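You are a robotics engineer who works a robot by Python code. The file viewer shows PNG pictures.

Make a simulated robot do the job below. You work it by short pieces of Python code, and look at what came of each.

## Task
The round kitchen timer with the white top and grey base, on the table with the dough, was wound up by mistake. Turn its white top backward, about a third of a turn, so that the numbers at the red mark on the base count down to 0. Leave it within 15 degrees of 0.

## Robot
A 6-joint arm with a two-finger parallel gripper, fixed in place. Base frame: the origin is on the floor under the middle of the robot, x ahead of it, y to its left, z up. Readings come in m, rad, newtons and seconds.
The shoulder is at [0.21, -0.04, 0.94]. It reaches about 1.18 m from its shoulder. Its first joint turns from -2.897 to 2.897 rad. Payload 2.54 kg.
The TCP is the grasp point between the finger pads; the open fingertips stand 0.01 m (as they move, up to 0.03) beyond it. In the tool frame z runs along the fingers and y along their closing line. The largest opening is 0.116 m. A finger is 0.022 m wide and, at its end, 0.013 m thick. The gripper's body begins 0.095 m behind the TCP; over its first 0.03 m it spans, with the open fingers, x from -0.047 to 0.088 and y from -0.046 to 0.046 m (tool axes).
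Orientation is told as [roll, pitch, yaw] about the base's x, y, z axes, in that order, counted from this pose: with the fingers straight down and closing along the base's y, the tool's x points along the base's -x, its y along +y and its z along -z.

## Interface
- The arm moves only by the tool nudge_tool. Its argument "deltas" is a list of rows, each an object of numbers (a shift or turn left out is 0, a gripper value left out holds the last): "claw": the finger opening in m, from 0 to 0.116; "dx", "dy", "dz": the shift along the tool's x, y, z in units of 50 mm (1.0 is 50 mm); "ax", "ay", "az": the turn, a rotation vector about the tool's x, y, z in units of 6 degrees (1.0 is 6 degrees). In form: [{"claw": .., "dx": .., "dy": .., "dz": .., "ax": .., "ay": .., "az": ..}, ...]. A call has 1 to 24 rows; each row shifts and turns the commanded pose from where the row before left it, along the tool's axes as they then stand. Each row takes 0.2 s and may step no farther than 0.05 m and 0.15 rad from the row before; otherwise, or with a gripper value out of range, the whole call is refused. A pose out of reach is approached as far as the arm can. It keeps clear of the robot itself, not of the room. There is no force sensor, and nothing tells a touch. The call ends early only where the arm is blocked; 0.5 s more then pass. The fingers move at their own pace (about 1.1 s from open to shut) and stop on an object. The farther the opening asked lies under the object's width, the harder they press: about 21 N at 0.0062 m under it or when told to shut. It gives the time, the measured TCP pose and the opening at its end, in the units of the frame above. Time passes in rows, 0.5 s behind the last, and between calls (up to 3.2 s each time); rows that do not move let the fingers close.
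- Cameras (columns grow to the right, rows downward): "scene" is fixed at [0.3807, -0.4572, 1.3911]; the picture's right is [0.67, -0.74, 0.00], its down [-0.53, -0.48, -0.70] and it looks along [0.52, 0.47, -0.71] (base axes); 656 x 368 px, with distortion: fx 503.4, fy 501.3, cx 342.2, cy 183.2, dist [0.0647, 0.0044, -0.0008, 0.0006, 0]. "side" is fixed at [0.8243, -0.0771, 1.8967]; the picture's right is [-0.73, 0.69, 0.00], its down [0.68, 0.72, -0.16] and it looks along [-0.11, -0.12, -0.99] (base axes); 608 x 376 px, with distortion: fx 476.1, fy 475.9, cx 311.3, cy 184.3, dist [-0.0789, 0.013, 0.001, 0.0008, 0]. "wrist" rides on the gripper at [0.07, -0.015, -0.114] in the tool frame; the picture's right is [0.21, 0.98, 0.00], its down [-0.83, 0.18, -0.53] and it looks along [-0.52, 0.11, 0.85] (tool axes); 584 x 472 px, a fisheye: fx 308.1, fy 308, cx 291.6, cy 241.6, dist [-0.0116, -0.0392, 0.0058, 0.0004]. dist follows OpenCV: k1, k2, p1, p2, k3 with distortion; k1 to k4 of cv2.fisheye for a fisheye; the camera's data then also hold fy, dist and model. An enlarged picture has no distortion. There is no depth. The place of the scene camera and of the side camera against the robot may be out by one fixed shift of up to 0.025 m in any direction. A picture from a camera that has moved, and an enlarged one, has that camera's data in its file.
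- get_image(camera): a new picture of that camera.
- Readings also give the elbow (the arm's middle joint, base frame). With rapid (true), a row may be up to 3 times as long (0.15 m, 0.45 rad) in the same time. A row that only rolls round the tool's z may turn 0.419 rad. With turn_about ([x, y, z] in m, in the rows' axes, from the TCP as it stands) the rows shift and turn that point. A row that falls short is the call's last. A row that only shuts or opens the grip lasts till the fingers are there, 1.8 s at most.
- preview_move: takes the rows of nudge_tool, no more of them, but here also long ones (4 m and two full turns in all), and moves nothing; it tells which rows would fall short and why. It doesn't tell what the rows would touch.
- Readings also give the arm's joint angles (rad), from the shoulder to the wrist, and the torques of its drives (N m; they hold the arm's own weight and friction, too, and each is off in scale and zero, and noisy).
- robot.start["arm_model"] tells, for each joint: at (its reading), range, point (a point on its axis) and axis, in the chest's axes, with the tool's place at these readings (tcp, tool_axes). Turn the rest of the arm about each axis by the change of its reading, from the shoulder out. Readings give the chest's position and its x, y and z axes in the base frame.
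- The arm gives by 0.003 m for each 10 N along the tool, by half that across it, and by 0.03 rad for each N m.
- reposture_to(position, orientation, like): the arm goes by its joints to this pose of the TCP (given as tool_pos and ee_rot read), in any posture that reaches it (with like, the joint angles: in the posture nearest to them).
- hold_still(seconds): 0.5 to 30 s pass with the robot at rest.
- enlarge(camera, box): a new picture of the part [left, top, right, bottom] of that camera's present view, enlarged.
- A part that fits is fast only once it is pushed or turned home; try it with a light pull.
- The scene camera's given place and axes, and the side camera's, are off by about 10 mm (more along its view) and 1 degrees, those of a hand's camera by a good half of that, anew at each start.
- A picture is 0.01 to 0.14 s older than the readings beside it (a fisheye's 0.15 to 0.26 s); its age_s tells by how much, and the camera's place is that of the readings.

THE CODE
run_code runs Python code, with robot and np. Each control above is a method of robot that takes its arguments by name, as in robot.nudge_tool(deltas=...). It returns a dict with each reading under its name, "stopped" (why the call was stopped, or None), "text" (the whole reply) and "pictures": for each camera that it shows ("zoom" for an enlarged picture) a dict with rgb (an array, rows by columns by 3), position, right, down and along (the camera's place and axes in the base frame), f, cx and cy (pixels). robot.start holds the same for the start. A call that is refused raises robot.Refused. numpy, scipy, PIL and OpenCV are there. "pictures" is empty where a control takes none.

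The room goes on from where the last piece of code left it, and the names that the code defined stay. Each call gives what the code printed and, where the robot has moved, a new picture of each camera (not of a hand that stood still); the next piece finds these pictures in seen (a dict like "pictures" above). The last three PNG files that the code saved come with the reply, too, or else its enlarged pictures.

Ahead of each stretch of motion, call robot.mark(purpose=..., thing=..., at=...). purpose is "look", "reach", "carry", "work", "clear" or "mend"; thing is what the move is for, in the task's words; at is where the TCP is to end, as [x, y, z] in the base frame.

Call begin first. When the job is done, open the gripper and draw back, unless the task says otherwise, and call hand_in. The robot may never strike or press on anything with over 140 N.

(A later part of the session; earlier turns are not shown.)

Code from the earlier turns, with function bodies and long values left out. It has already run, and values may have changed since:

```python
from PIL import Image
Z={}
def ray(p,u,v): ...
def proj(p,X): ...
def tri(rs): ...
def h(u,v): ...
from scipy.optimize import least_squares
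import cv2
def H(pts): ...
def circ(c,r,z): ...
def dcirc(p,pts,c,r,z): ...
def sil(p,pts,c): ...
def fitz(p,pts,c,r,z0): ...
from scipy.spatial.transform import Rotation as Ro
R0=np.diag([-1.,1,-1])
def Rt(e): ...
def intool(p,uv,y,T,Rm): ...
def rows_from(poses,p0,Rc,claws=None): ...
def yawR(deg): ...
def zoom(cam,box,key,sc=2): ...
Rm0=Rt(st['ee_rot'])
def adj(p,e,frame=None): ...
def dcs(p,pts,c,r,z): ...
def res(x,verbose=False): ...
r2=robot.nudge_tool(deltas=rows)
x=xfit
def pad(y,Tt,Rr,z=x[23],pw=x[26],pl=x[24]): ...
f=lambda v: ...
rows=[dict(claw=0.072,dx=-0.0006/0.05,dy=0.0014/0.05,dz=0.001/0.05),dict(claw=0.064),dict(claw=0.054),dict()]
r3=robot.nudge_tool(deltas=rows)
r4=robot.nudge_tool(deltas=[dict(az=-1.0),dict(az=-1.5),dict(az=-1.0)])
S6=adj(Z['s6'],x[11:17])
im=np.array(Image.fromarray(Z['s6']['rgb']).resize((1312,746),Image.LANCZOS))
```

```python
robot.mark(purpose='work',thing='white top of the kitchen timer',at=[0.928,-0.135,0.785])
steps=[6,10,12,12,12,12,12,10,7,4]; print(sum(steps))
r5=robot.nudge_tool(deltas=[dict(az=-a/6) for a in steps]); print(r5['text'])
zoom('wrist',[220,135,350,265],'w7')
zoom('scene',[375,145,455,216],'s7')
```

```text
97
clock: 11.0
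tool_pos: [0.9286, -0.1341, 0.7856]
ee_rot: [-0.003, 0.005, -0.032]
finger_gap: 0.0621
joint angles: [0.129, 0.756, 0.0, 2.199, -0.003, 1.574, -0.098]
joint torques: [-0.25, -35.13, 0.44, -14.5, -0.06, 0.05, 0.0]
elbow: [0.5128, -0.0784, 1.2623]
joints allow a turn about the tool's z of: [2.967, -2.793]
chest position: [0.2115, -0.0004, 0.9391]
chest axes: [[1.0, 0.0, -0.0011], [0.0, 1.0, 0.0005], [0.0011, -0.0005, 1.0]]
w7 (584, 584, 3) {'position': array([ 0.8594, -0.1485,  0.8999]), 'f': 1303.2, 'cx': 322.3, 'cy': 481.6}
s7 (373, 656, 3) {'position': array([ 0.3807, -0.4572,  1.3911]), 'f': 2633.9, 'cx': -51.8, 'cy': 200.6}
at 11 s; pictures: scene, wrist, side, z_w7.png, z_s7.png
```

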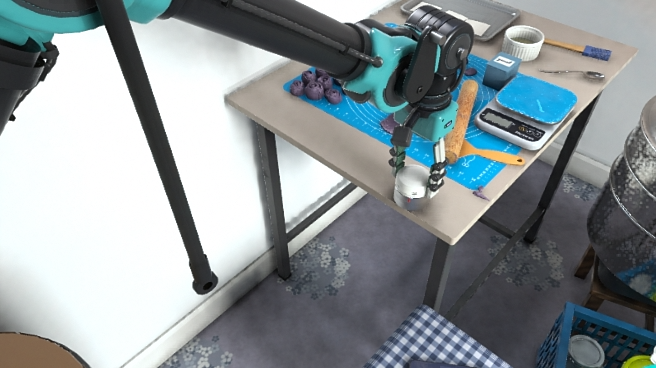

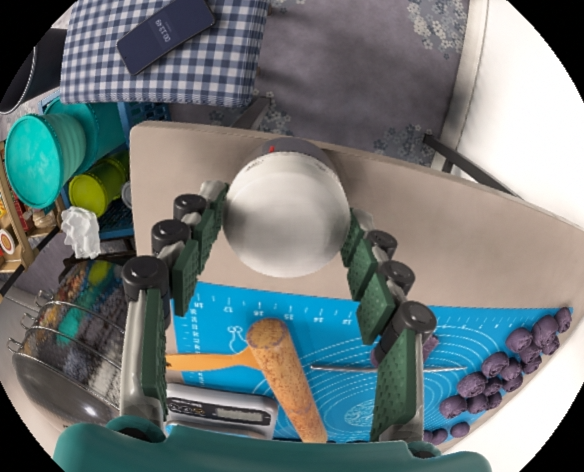

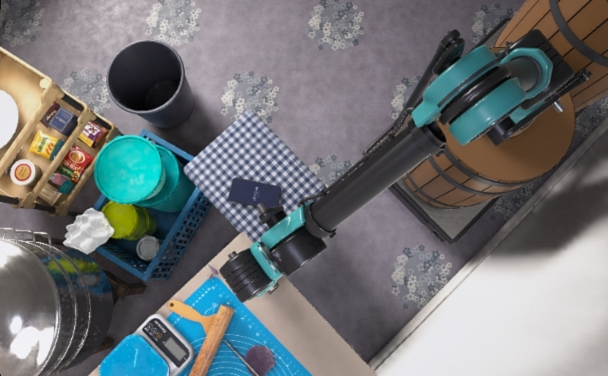

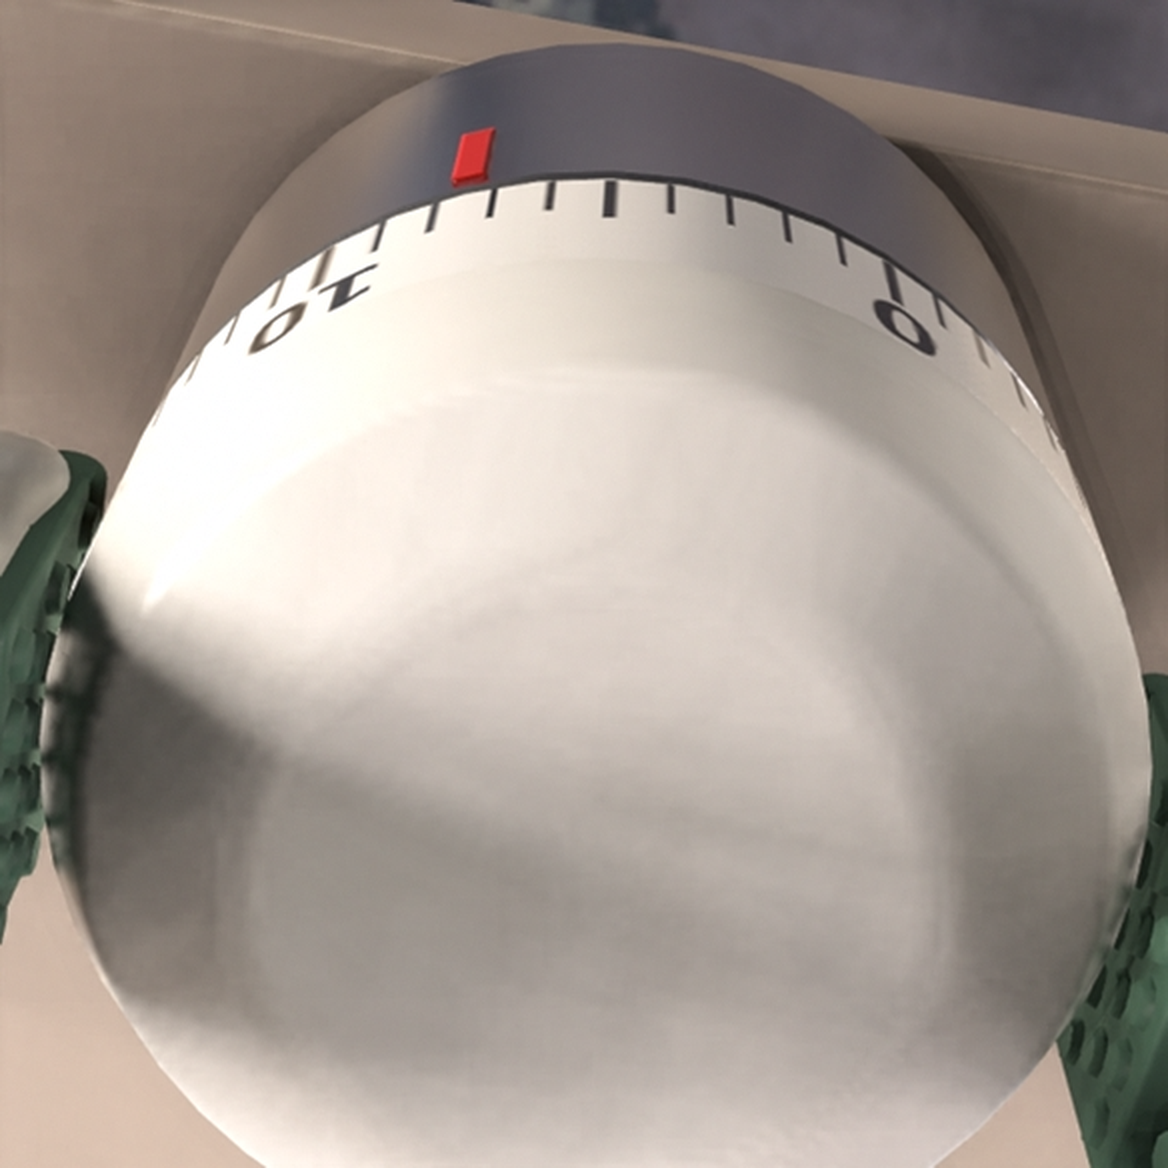

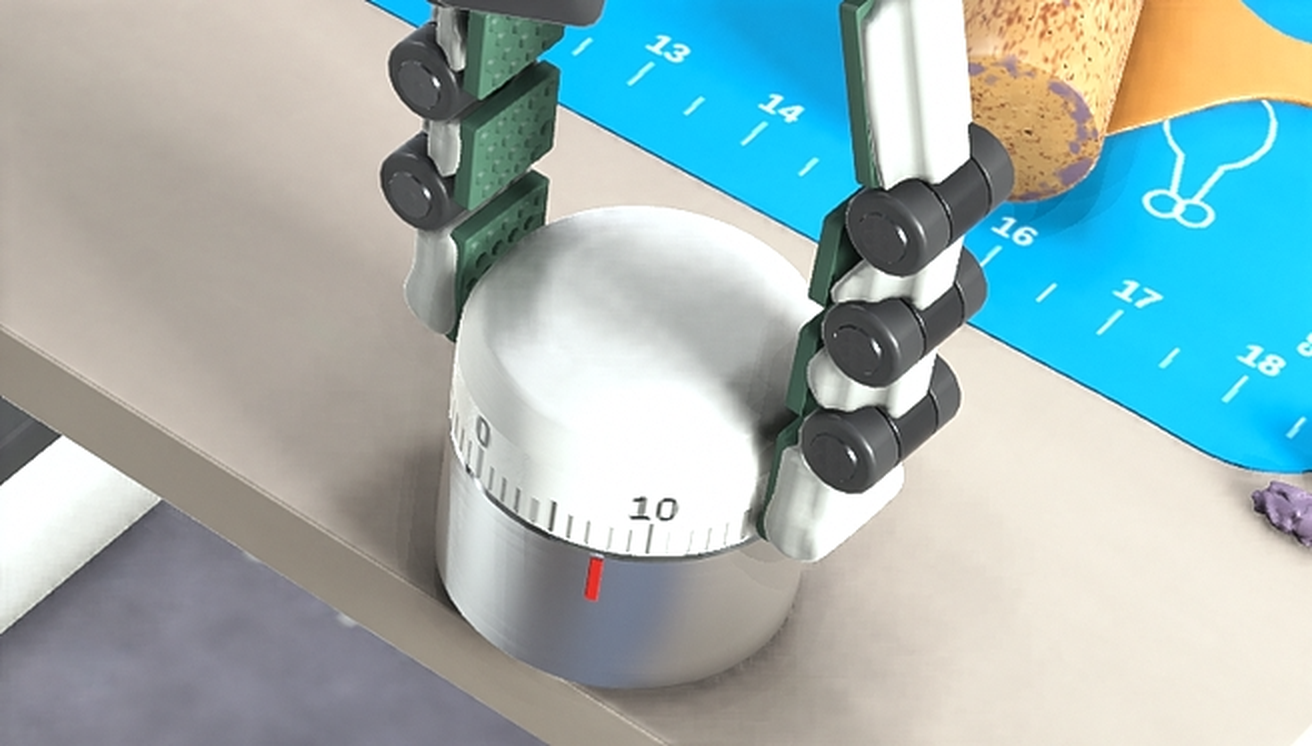

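```python
for k,r in [('w4',r2),('w5',r3),('w6',r4),('w7',r5)]:
    p=Z[k]
    B=np.c_[p['right'],p['down'],p['along']]
    p0=Z['wrist']; B0=Rm0.T@np.c_[p0['right'],p0['down'],p0['along']]
    Rc=B@B0.T
    print(k,(p['position']-Rc@np.array([.07,-.015,-.114])).round(4),Ro.from_matrix(Rc@R0).as_euler('xyz').round(4),r['tool_pos'])
S=adj(Z['s7'],x[11:17])
def fit_s(seam,bot,topo):
    f=lambda v: np.r_[dcs(S,H(seam),v[:2],x[3],v[2]),dcs(S,H(bot),v[:2],x[3],v[2]-x[29]),dcs(S,H(topo),v[:2],x[28],v[2]+x[27]),(v[2]-x[2])*1e5]
    a=least_squares(f,x[:3],x_scale=.001);return a.x,a.fun.round(1)
print(fit_s([(520,509),(600,541),(660,548),(740,534)],[(480,626),(560,667),(640,678),(740,657)],[(640,197),(560,212),(740,219)]))
print(fit_s([(520,520),(600,552),(660,558),(740,541)],[(480,639),(560,678),(640,688),(740,665)],[(630,206),(560,219),(740,231)]))
# dense flow check
def crop(k): return cv2.cvtColor(Z[k]['rgb'],cv2.COLOR_RGB2GRAY)
a=np.hstack([np.array(Image.fromarray(Z[k]['rgb'][200:360,200:430]).resize((690,480),Image.LANCZOS)) for k in('s4','s7')])
b=np.hstack([np.array(Image.fromarray(Z[k]['rgb'][200:360,200:430]).resize((690,480),Image.LANCZOS)) for k in('s5','s6')])
Image.fromarray(np.vstack([a,b])).save('ov.png')
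Xr=None
o_,d_=ray(S,*h(594,579)); Xr=o_+d_*((x[2]-x[31])-o_[2])/d_[2]; print(Xr)
```

```text
w4 [ 0.9257 -0.1333  0.7873] [-0.005  -0.0023 -2.0936] [0.9268, -0.1332, 0.786]
w5 [ 0.9273 -0.1339  0.7855] [-8.0000e-04  1.9000e-03 -2.0931e+00] [0.9274, -0.1339, 0.7858]
w6 [ 0.9278 -0.1351  0.7868] [-3.9000e-03 -1.4000e-03 -1.7222e+00] [0.9285, -0.1345, 0.7855]
w7 [ 0.9292 -0.1359  0.7855] [-0.0017  0.0057 -0.0314] [0.9286, -0.1341, 0.7856]
(array([ 0.92801361, -0.13512878,  0.75618062]), array([ 0.2, -0.5, -0.3, -0.2,  1.4, -0.5, -1.2,  0.8, -0.1, -1. ,  0.3,
       -0. ]))
(array([ 0.92583933, -0.13591083,  0.75618061]), array([-0.4, -0.3, -0.2, -0.7,  1.3, -0.5, -1. ,  1. , -0.2, -0.9, -0.2,
       -0. ]))
[ 0.8983766  -0.14889877  0.74924907]
at 11 s; pictures: ov.png
```

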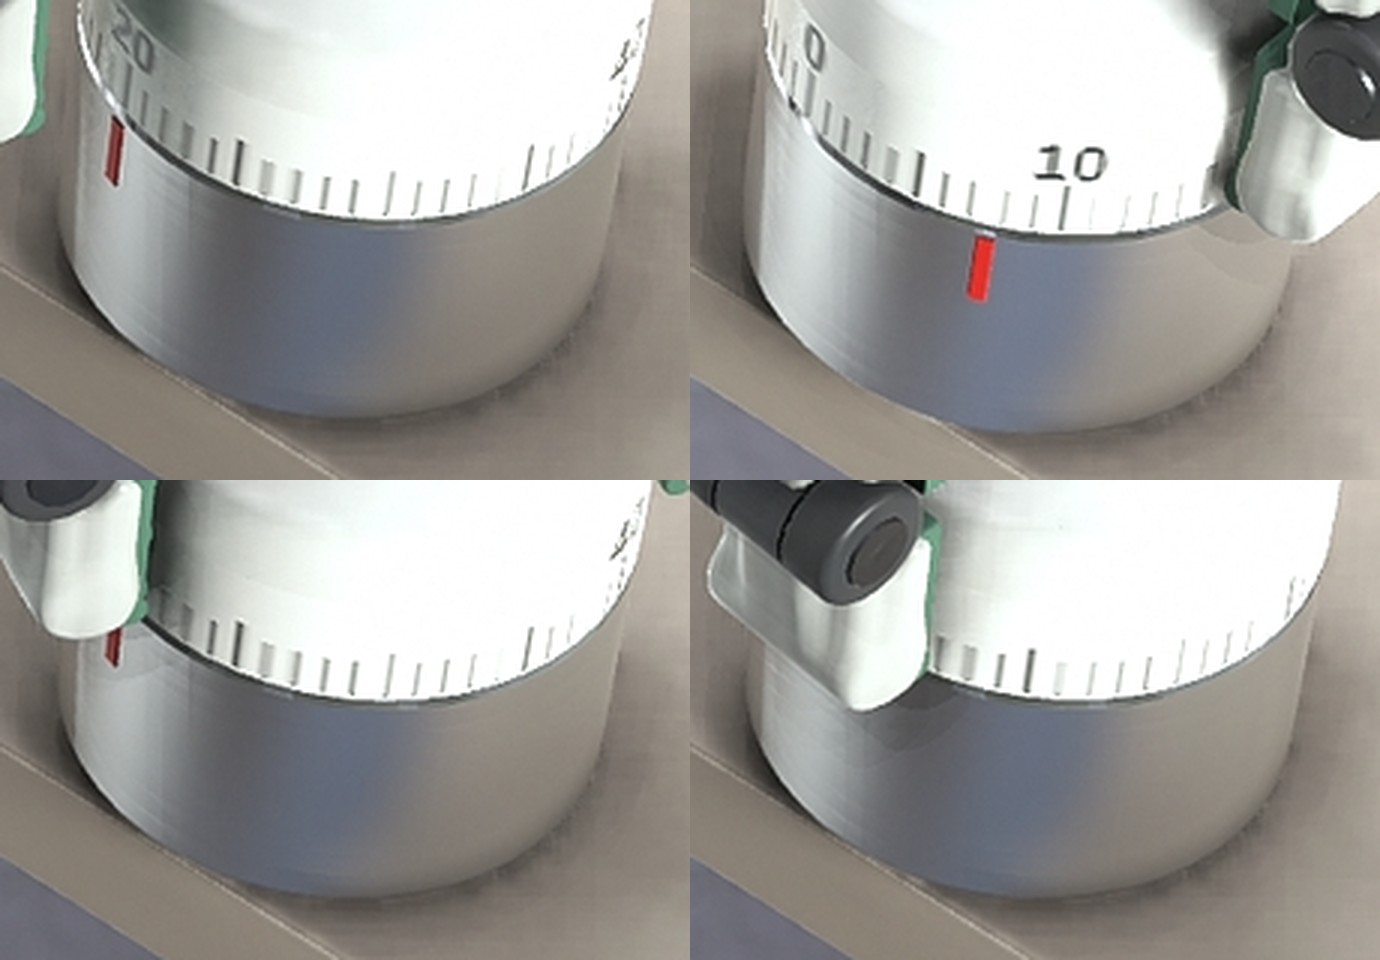

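```python
robot.mark(purpose='work',thing='white top of the kitchen timer',at=[0.928,-0.135,0.782])
rows=[dict(dz=0.04),dict(dz=0.03)]+[dict(az=-a/6) for a in [4,7,8,8,7,6,3]]
r6=robot.nudge_tool(deltas=rows,turn_about=[0.0014,0.0002,0.0]); print(r6['text'])
zoom('wrist',[220,135,350,265],'w8')
zoom('scene',[375,145,455,216],'s8')
```

```text
clock: 13.2
tool_pos: [0.9272, -0.134, 0.7846]
ee_rot: [-0.008, 0.0, 0.718]
finger_gap: 0.0621
joint angles: [0.127, 0.75, 0.0, 2.204, -0.005, 1.566, -0.845]
joint torques: [-0.27, -31.6, 0.44, -11.1, 0.57, 0.44, 0.04]
elbow: [0.5122, -0.0753, 1.2663]
joints allow a turn about the tool's z of: [3.84, -2.094]
chest position: [0.2112, -0.0002, 0.9392]
chest axes: [[1.0, 0.0001, -0.0007], [-0.0001, 1.0, 0.0004], [0.0007, -0.0004, 1.0]]
w8 (584, 584, 3) {'position': array([ 0.8836, -0.1916,  0.8993]), 'f': 1303.2, 'cx': 322.3, 'cy': 481.6}
s8 (373, 656, 3) {'position': array([ 0.3807, -0.4572,  1.3911]), 'f': 2633.9, 'cx': -51.8, 'cy': 200.6}
at 13 s; pictures: scene, wrist, side, z_w8.png, z_s8.png
```

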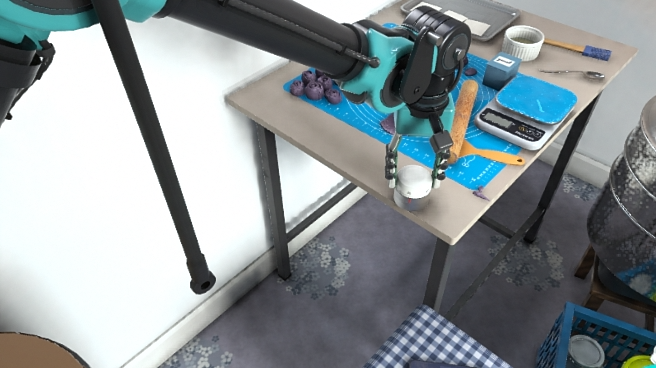

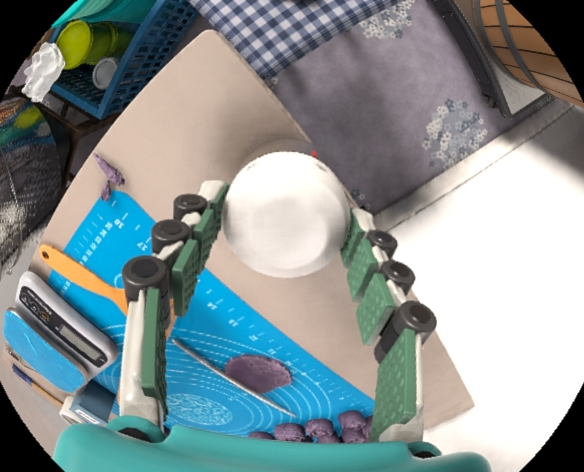

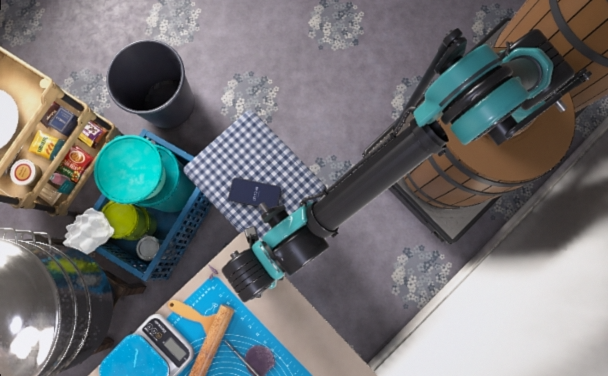

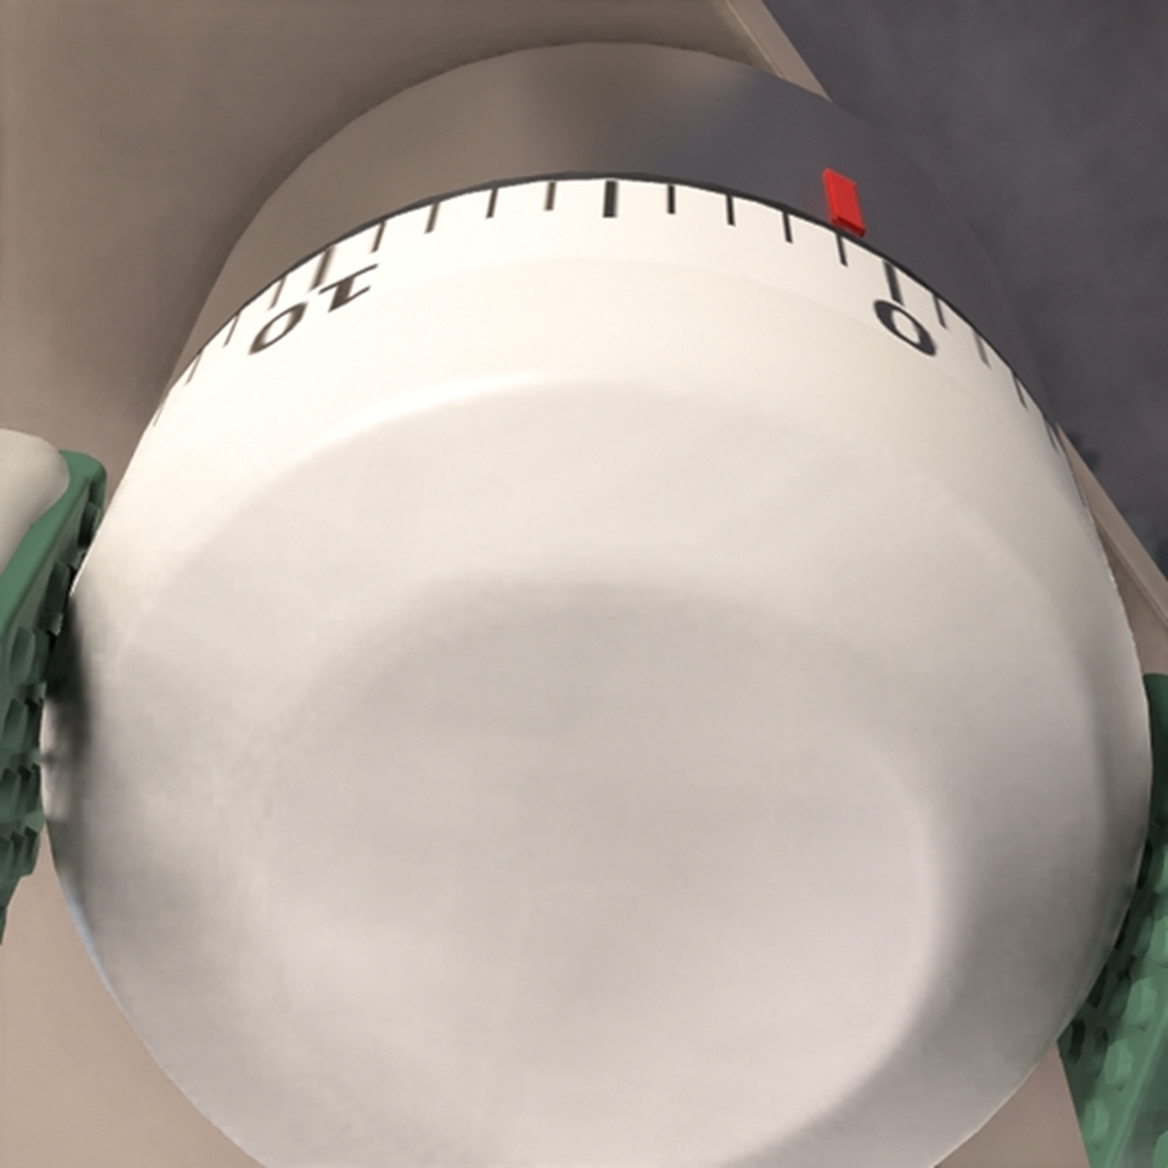

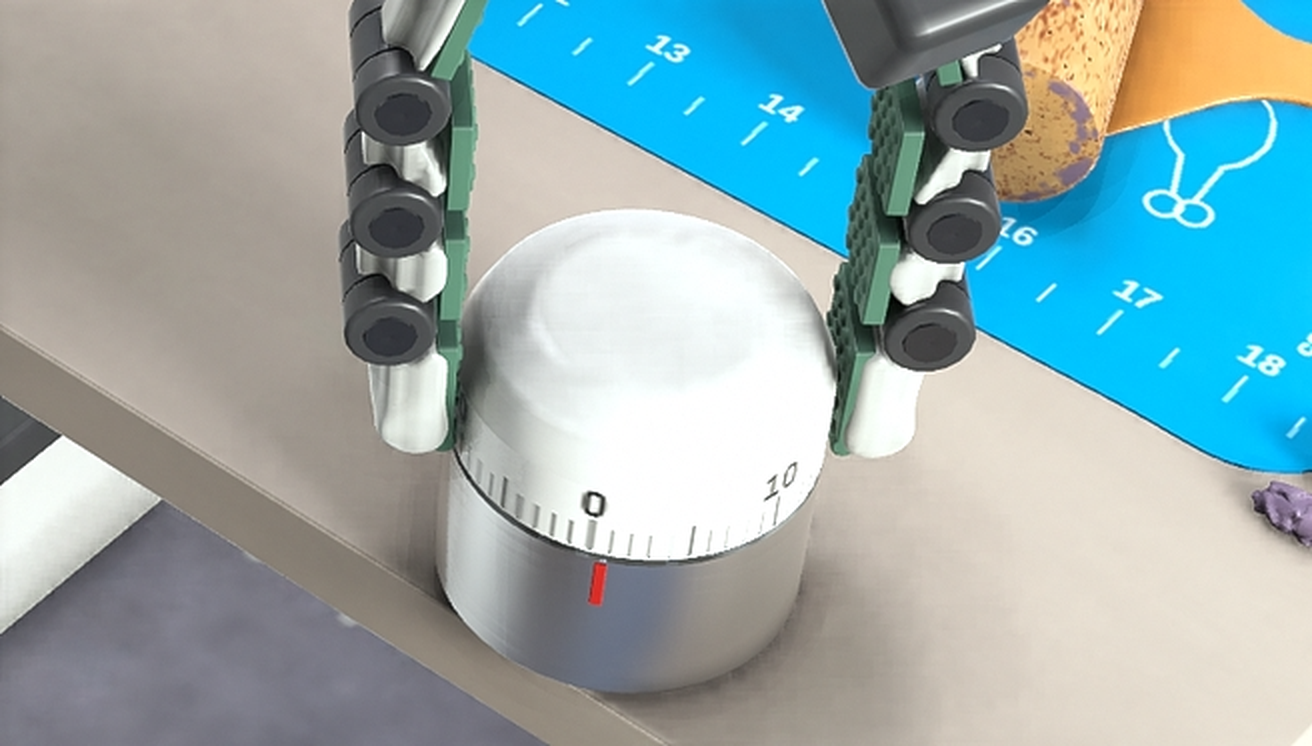

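```python
psi=41.0
e=np.array([0.0014,0.0002,0])
P0=np.array([0.927,-0.135,0.782])
A0=P0+yawR(psi)@e
sh=np.array([0.0032,0.001,0])
prof=[(0,0,0.004),(0.04,0.04,0.0075),(0.2,0.2,0.0075),(0.39,0.39,0.0075),(0.58,0.58,0.0075),(0.77,0.77,0.0075),(0.93,0.93,0.0075),(1,1,0.0065),(1,1,0.003)]
poses=[]
for u,s_,dz in prof:
    Rq=yawR(psi-44*u); poses.append((A0+sh*s_+[0,0,dz]-Rq@e,Rq))
rows=rows_from(poses,P0,yawR(psi))
print(max(abs(r['az']) for r in rows)*np.radians(6))
robot.mark(purpose='mend',thing='kitchen timer, its grey base back as it stood',at=poses[-1][0].tolist())
r7=robot.nudge_tool(deltas=rows); print(r7['text'])
zoom('wrist',[220,135,350,265],'w9')
zoom('scene',[375,145,455,216],'s9')
```

```text
0.14590952546672603
clock: 15.3
tool_pos: [0.9319, -0.1337, 0.7849]
ee_rot: [-0.005, 0.0, -0.051]
finger_gap: 0.0621
joint angles: [0.126, 0.759, 0.0, 2.196, -0.005, 1.571, -0.075]
joint torques: [1.0, -35.1, 0.45, -13.11, -0.51, 0.12, -0.03]
elbow: [0.5134, -0.0788, 1.2631]
joints allow a turn about the tool's z of: [2.967, -2.793]
chest position: [0.2114, -0.0003, 0.9391]
chest axes: [[1.0, 0.0, -0.001], [0.0, 1.0, 0.0004], [0.001, -0.0004, 1.0]]
w9 (584, 584, 3) {'position': array([ 0.8616, -0.1456,  0.8998]), 'f': 1303.2, 'cx': 322.3, 'cy': 481.6}
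s9 (373, 656, 3) {'position': array([ 0.3807, -0.4572,  1.3911]), 'f': 2633.9, 'cx': -51.8, 'cy': 200.6}
at 15 s; pictures: scene, wrist, side, z_w9.png, z_s9.png
```

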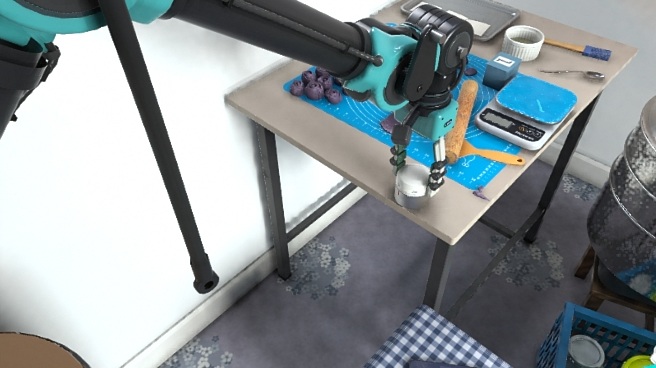

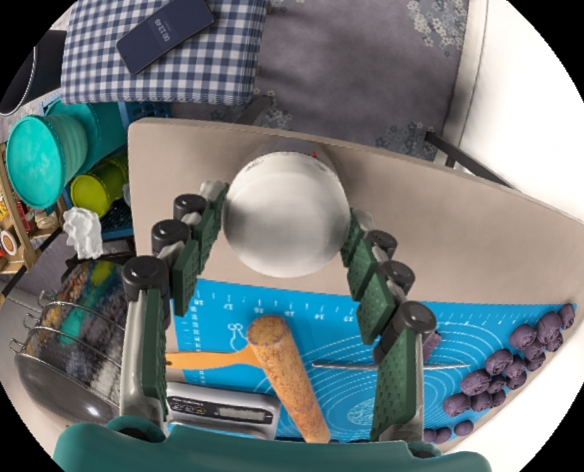

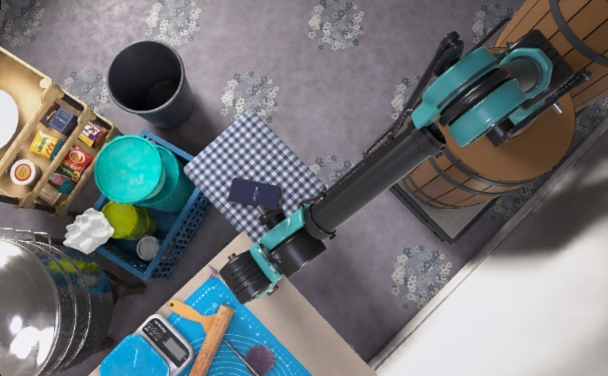

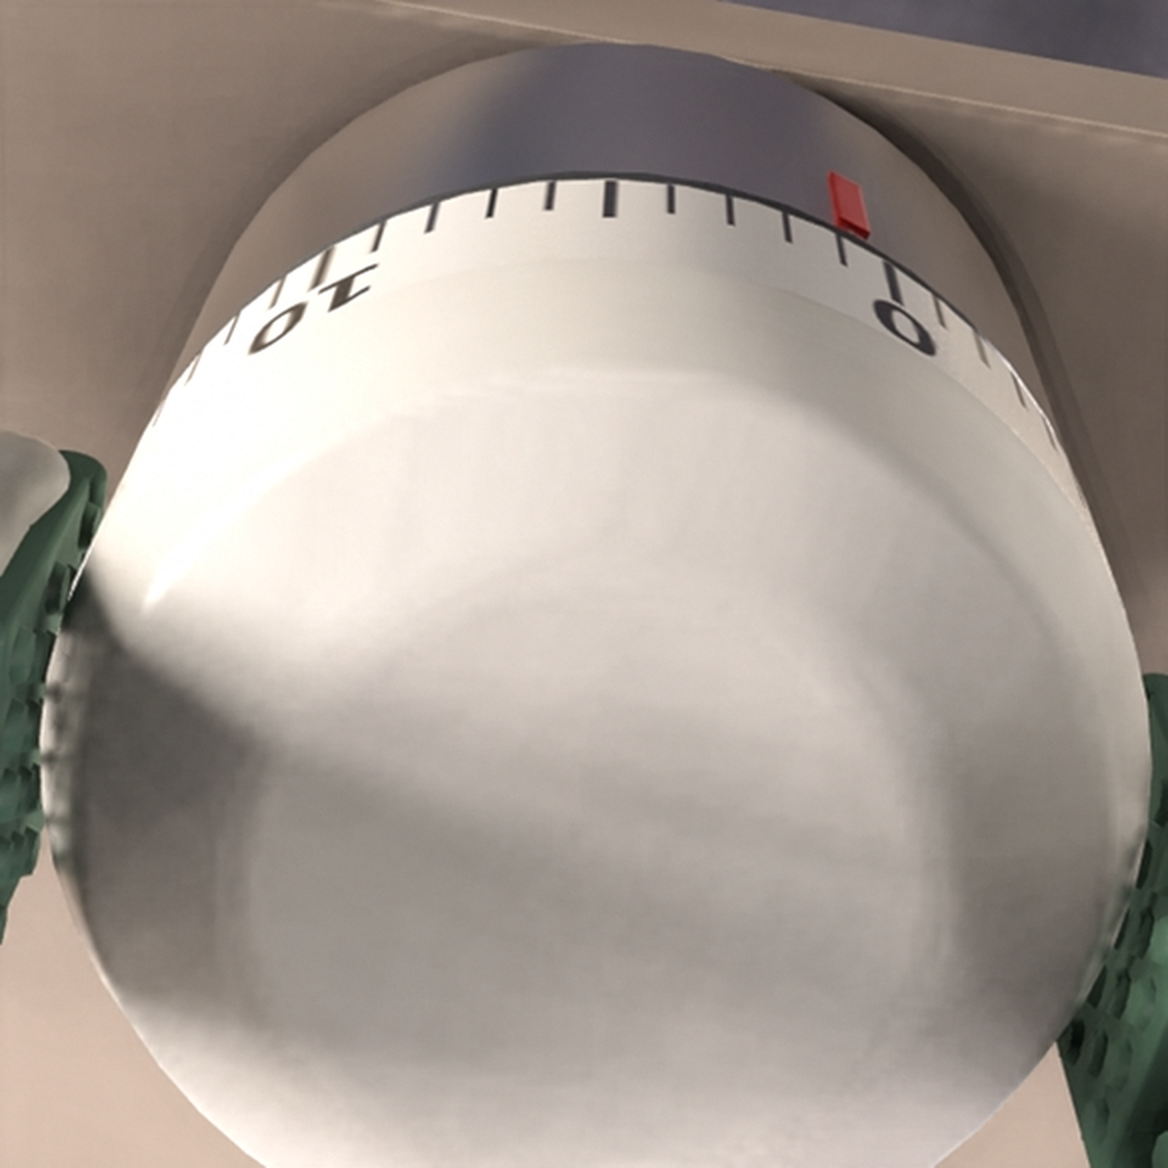

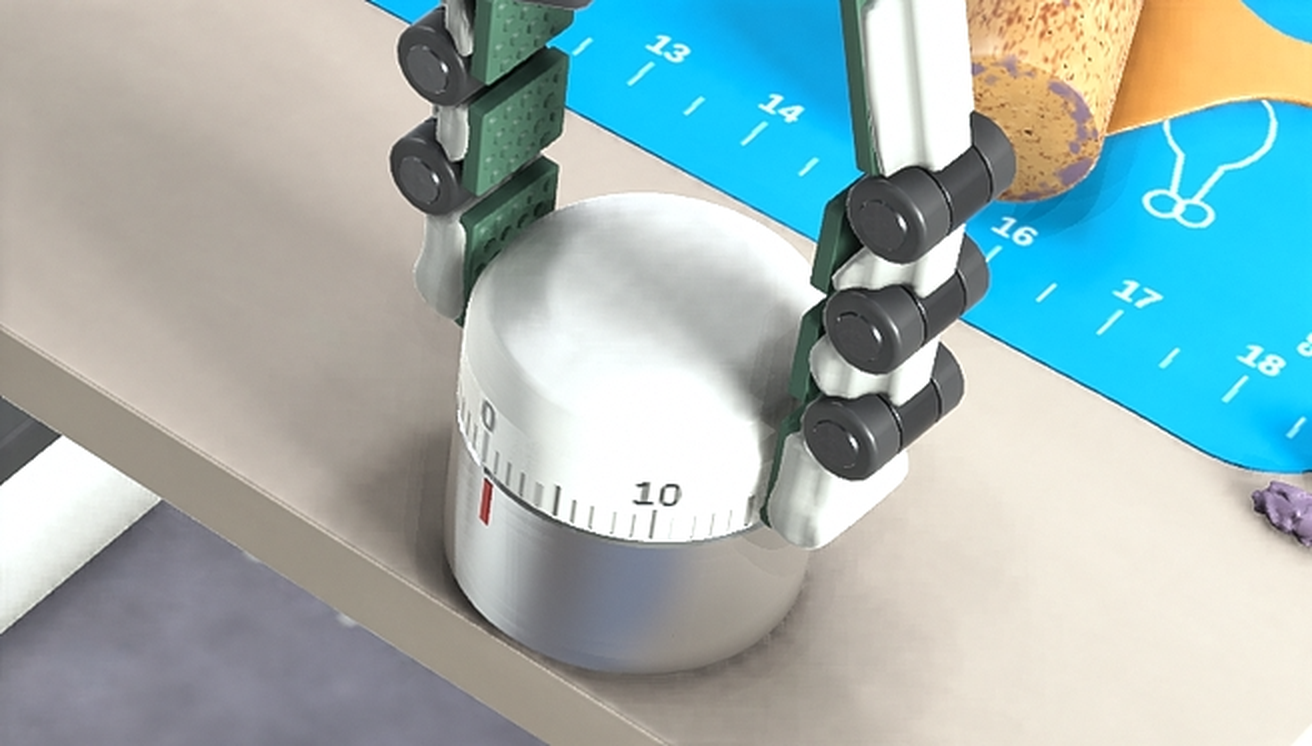

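```python
robot.mark(purpose='clear',thing='white top of the kitchen timer',at=[0.931,-0.134,0.905])
rows=[dict(claw=0.09),dict(dz=-0.1),dict(dz=-0.45),dict(dz=-0.7),dict(dz=-0.7),dict(dz=-0.45)]
r8=robot.nudge_tool(deltas=rows); print(r8['text'])
zoom('wrist',[250,90,340,180],'w10')
zoom('scene',[388,158,440,216],'s10')
```

```text
clock: 17.8
tool_pos: [0.9326, -0.1331, 0.9056]
ee_rot: [-0.005, 0.002, -0.051]
finger_gap: 0.09
joint angles: [0.127, 0.628, 0.0, 1.957, -0.005, 1.571, -0.075]
joint torques: [-0.3, -33.99, 0.55, -15.87, -0.07, -0.02, -0.05]
elbow: [0.4679, -0.074, 1.299]
joints allow a turn about the tool's z of: [2.967, -2.793]
chest position: [0.2115, -0.0004, 0.9391]
chest axes: [[1.0, 0.0, -0.001], [0.0, 1.0, 0.0005], [0.001, -0.0005, 1.0]]
w10 (584, 584, 3) {'position': array([ 0.8607, -0.1467,  1.0203]), 'f': 1706.5, 'cx': 270.8, 'cy': 929.9}
s10 (373, 656, 3) {'position': array([ 0.3807, -0.4572,  1.3911]), 'f': 3224.6, 'cx': -130.9, 'cy': 162.0}
at 18 s; pictures: scene, wrist, side, z_w10.png, z_s10.png
```

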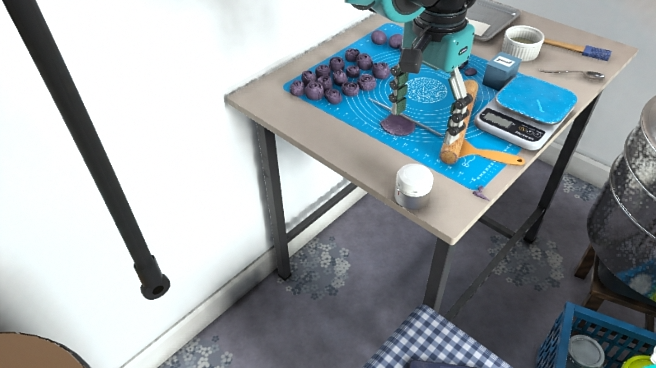

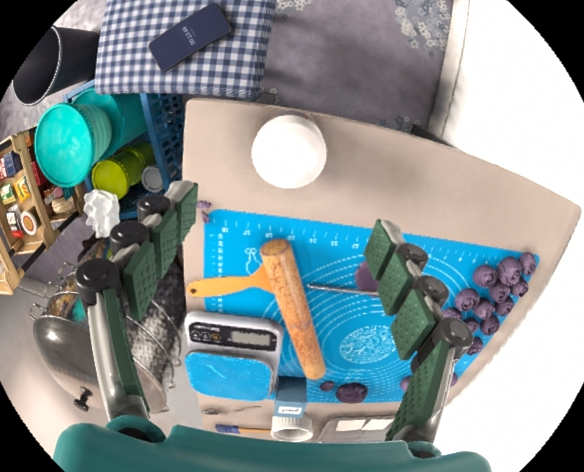

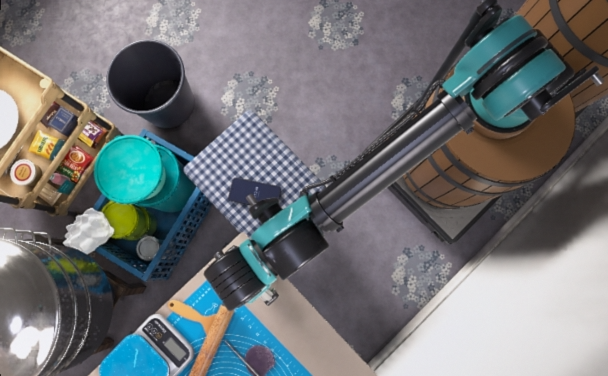

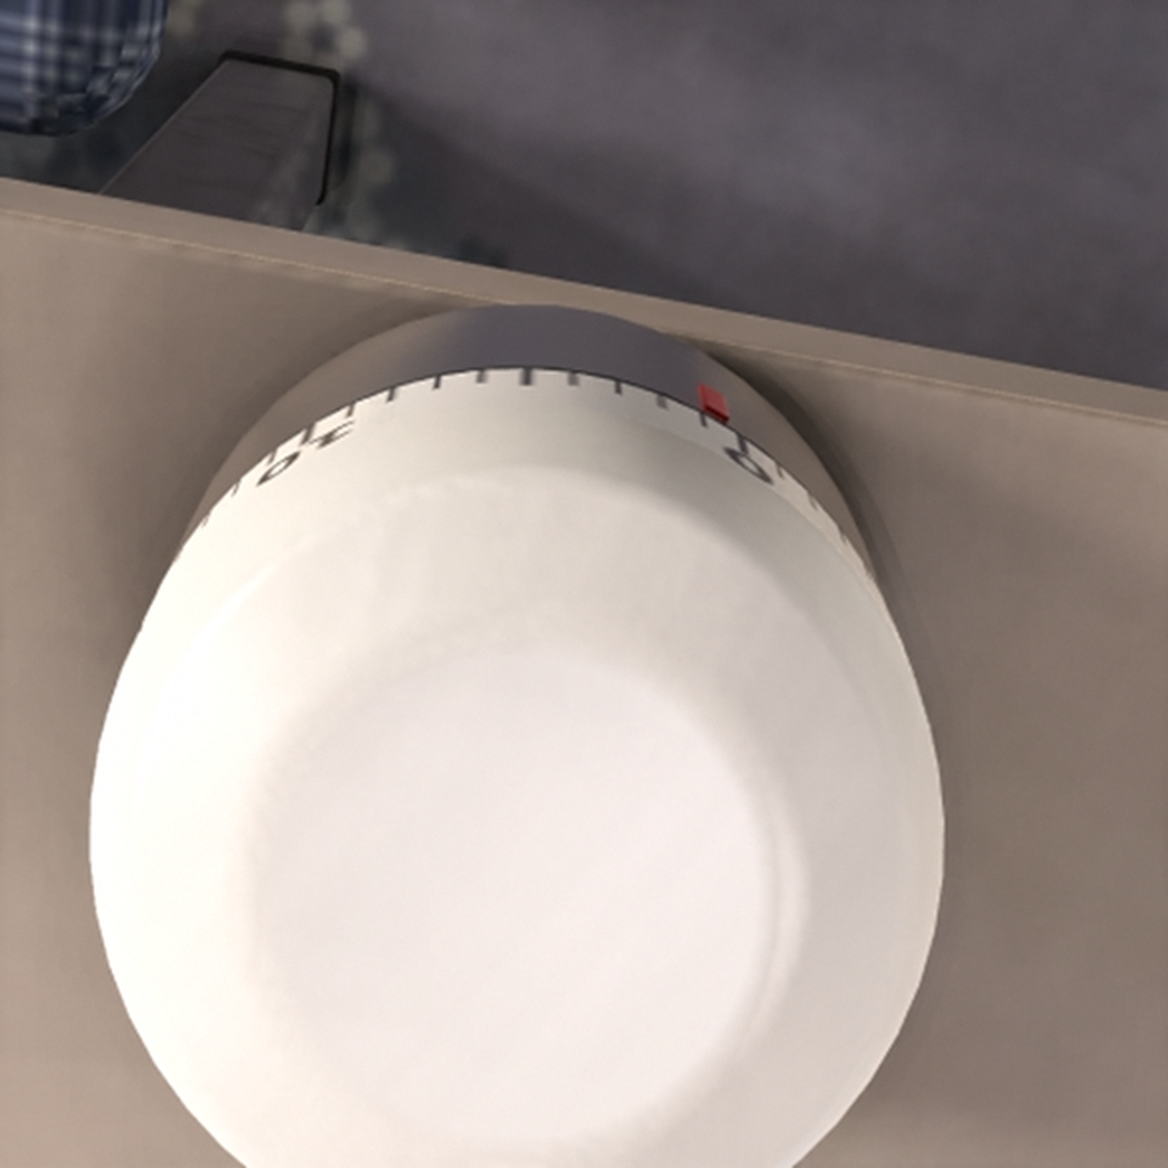

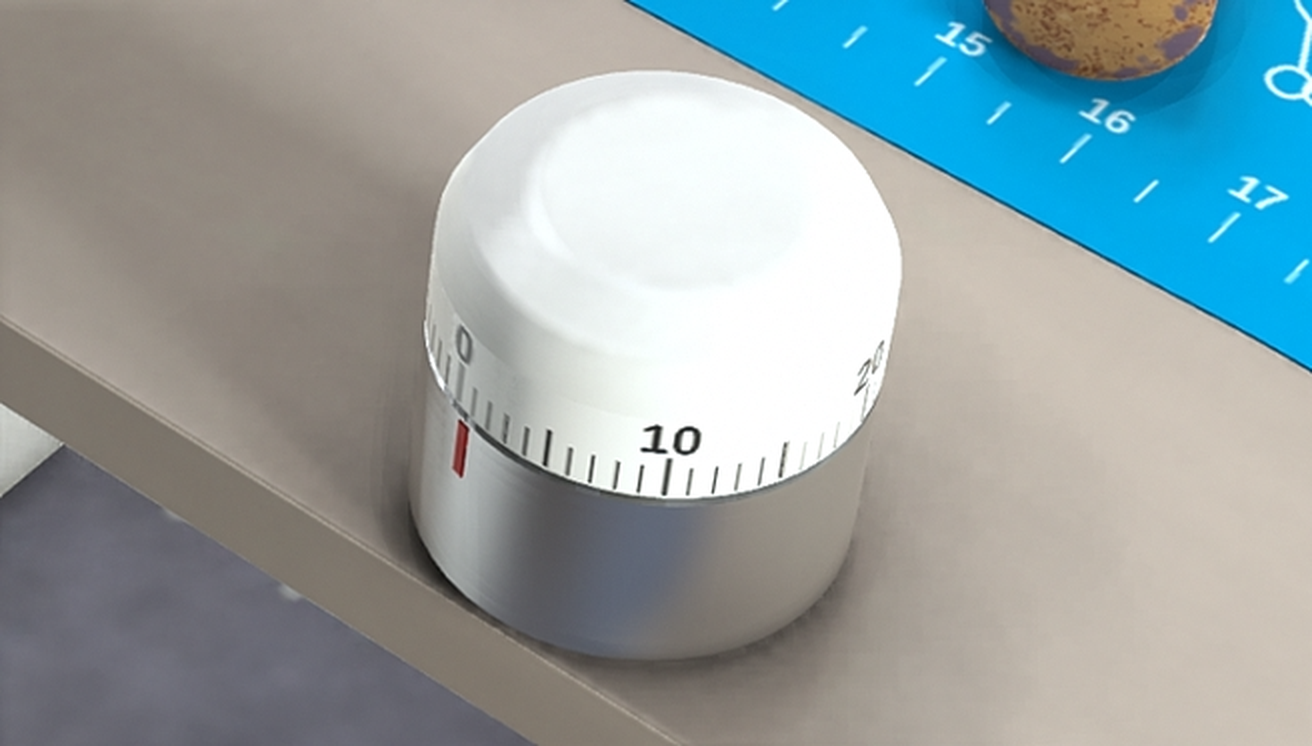

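Request:
hand_in()

```text
Handed in.
```

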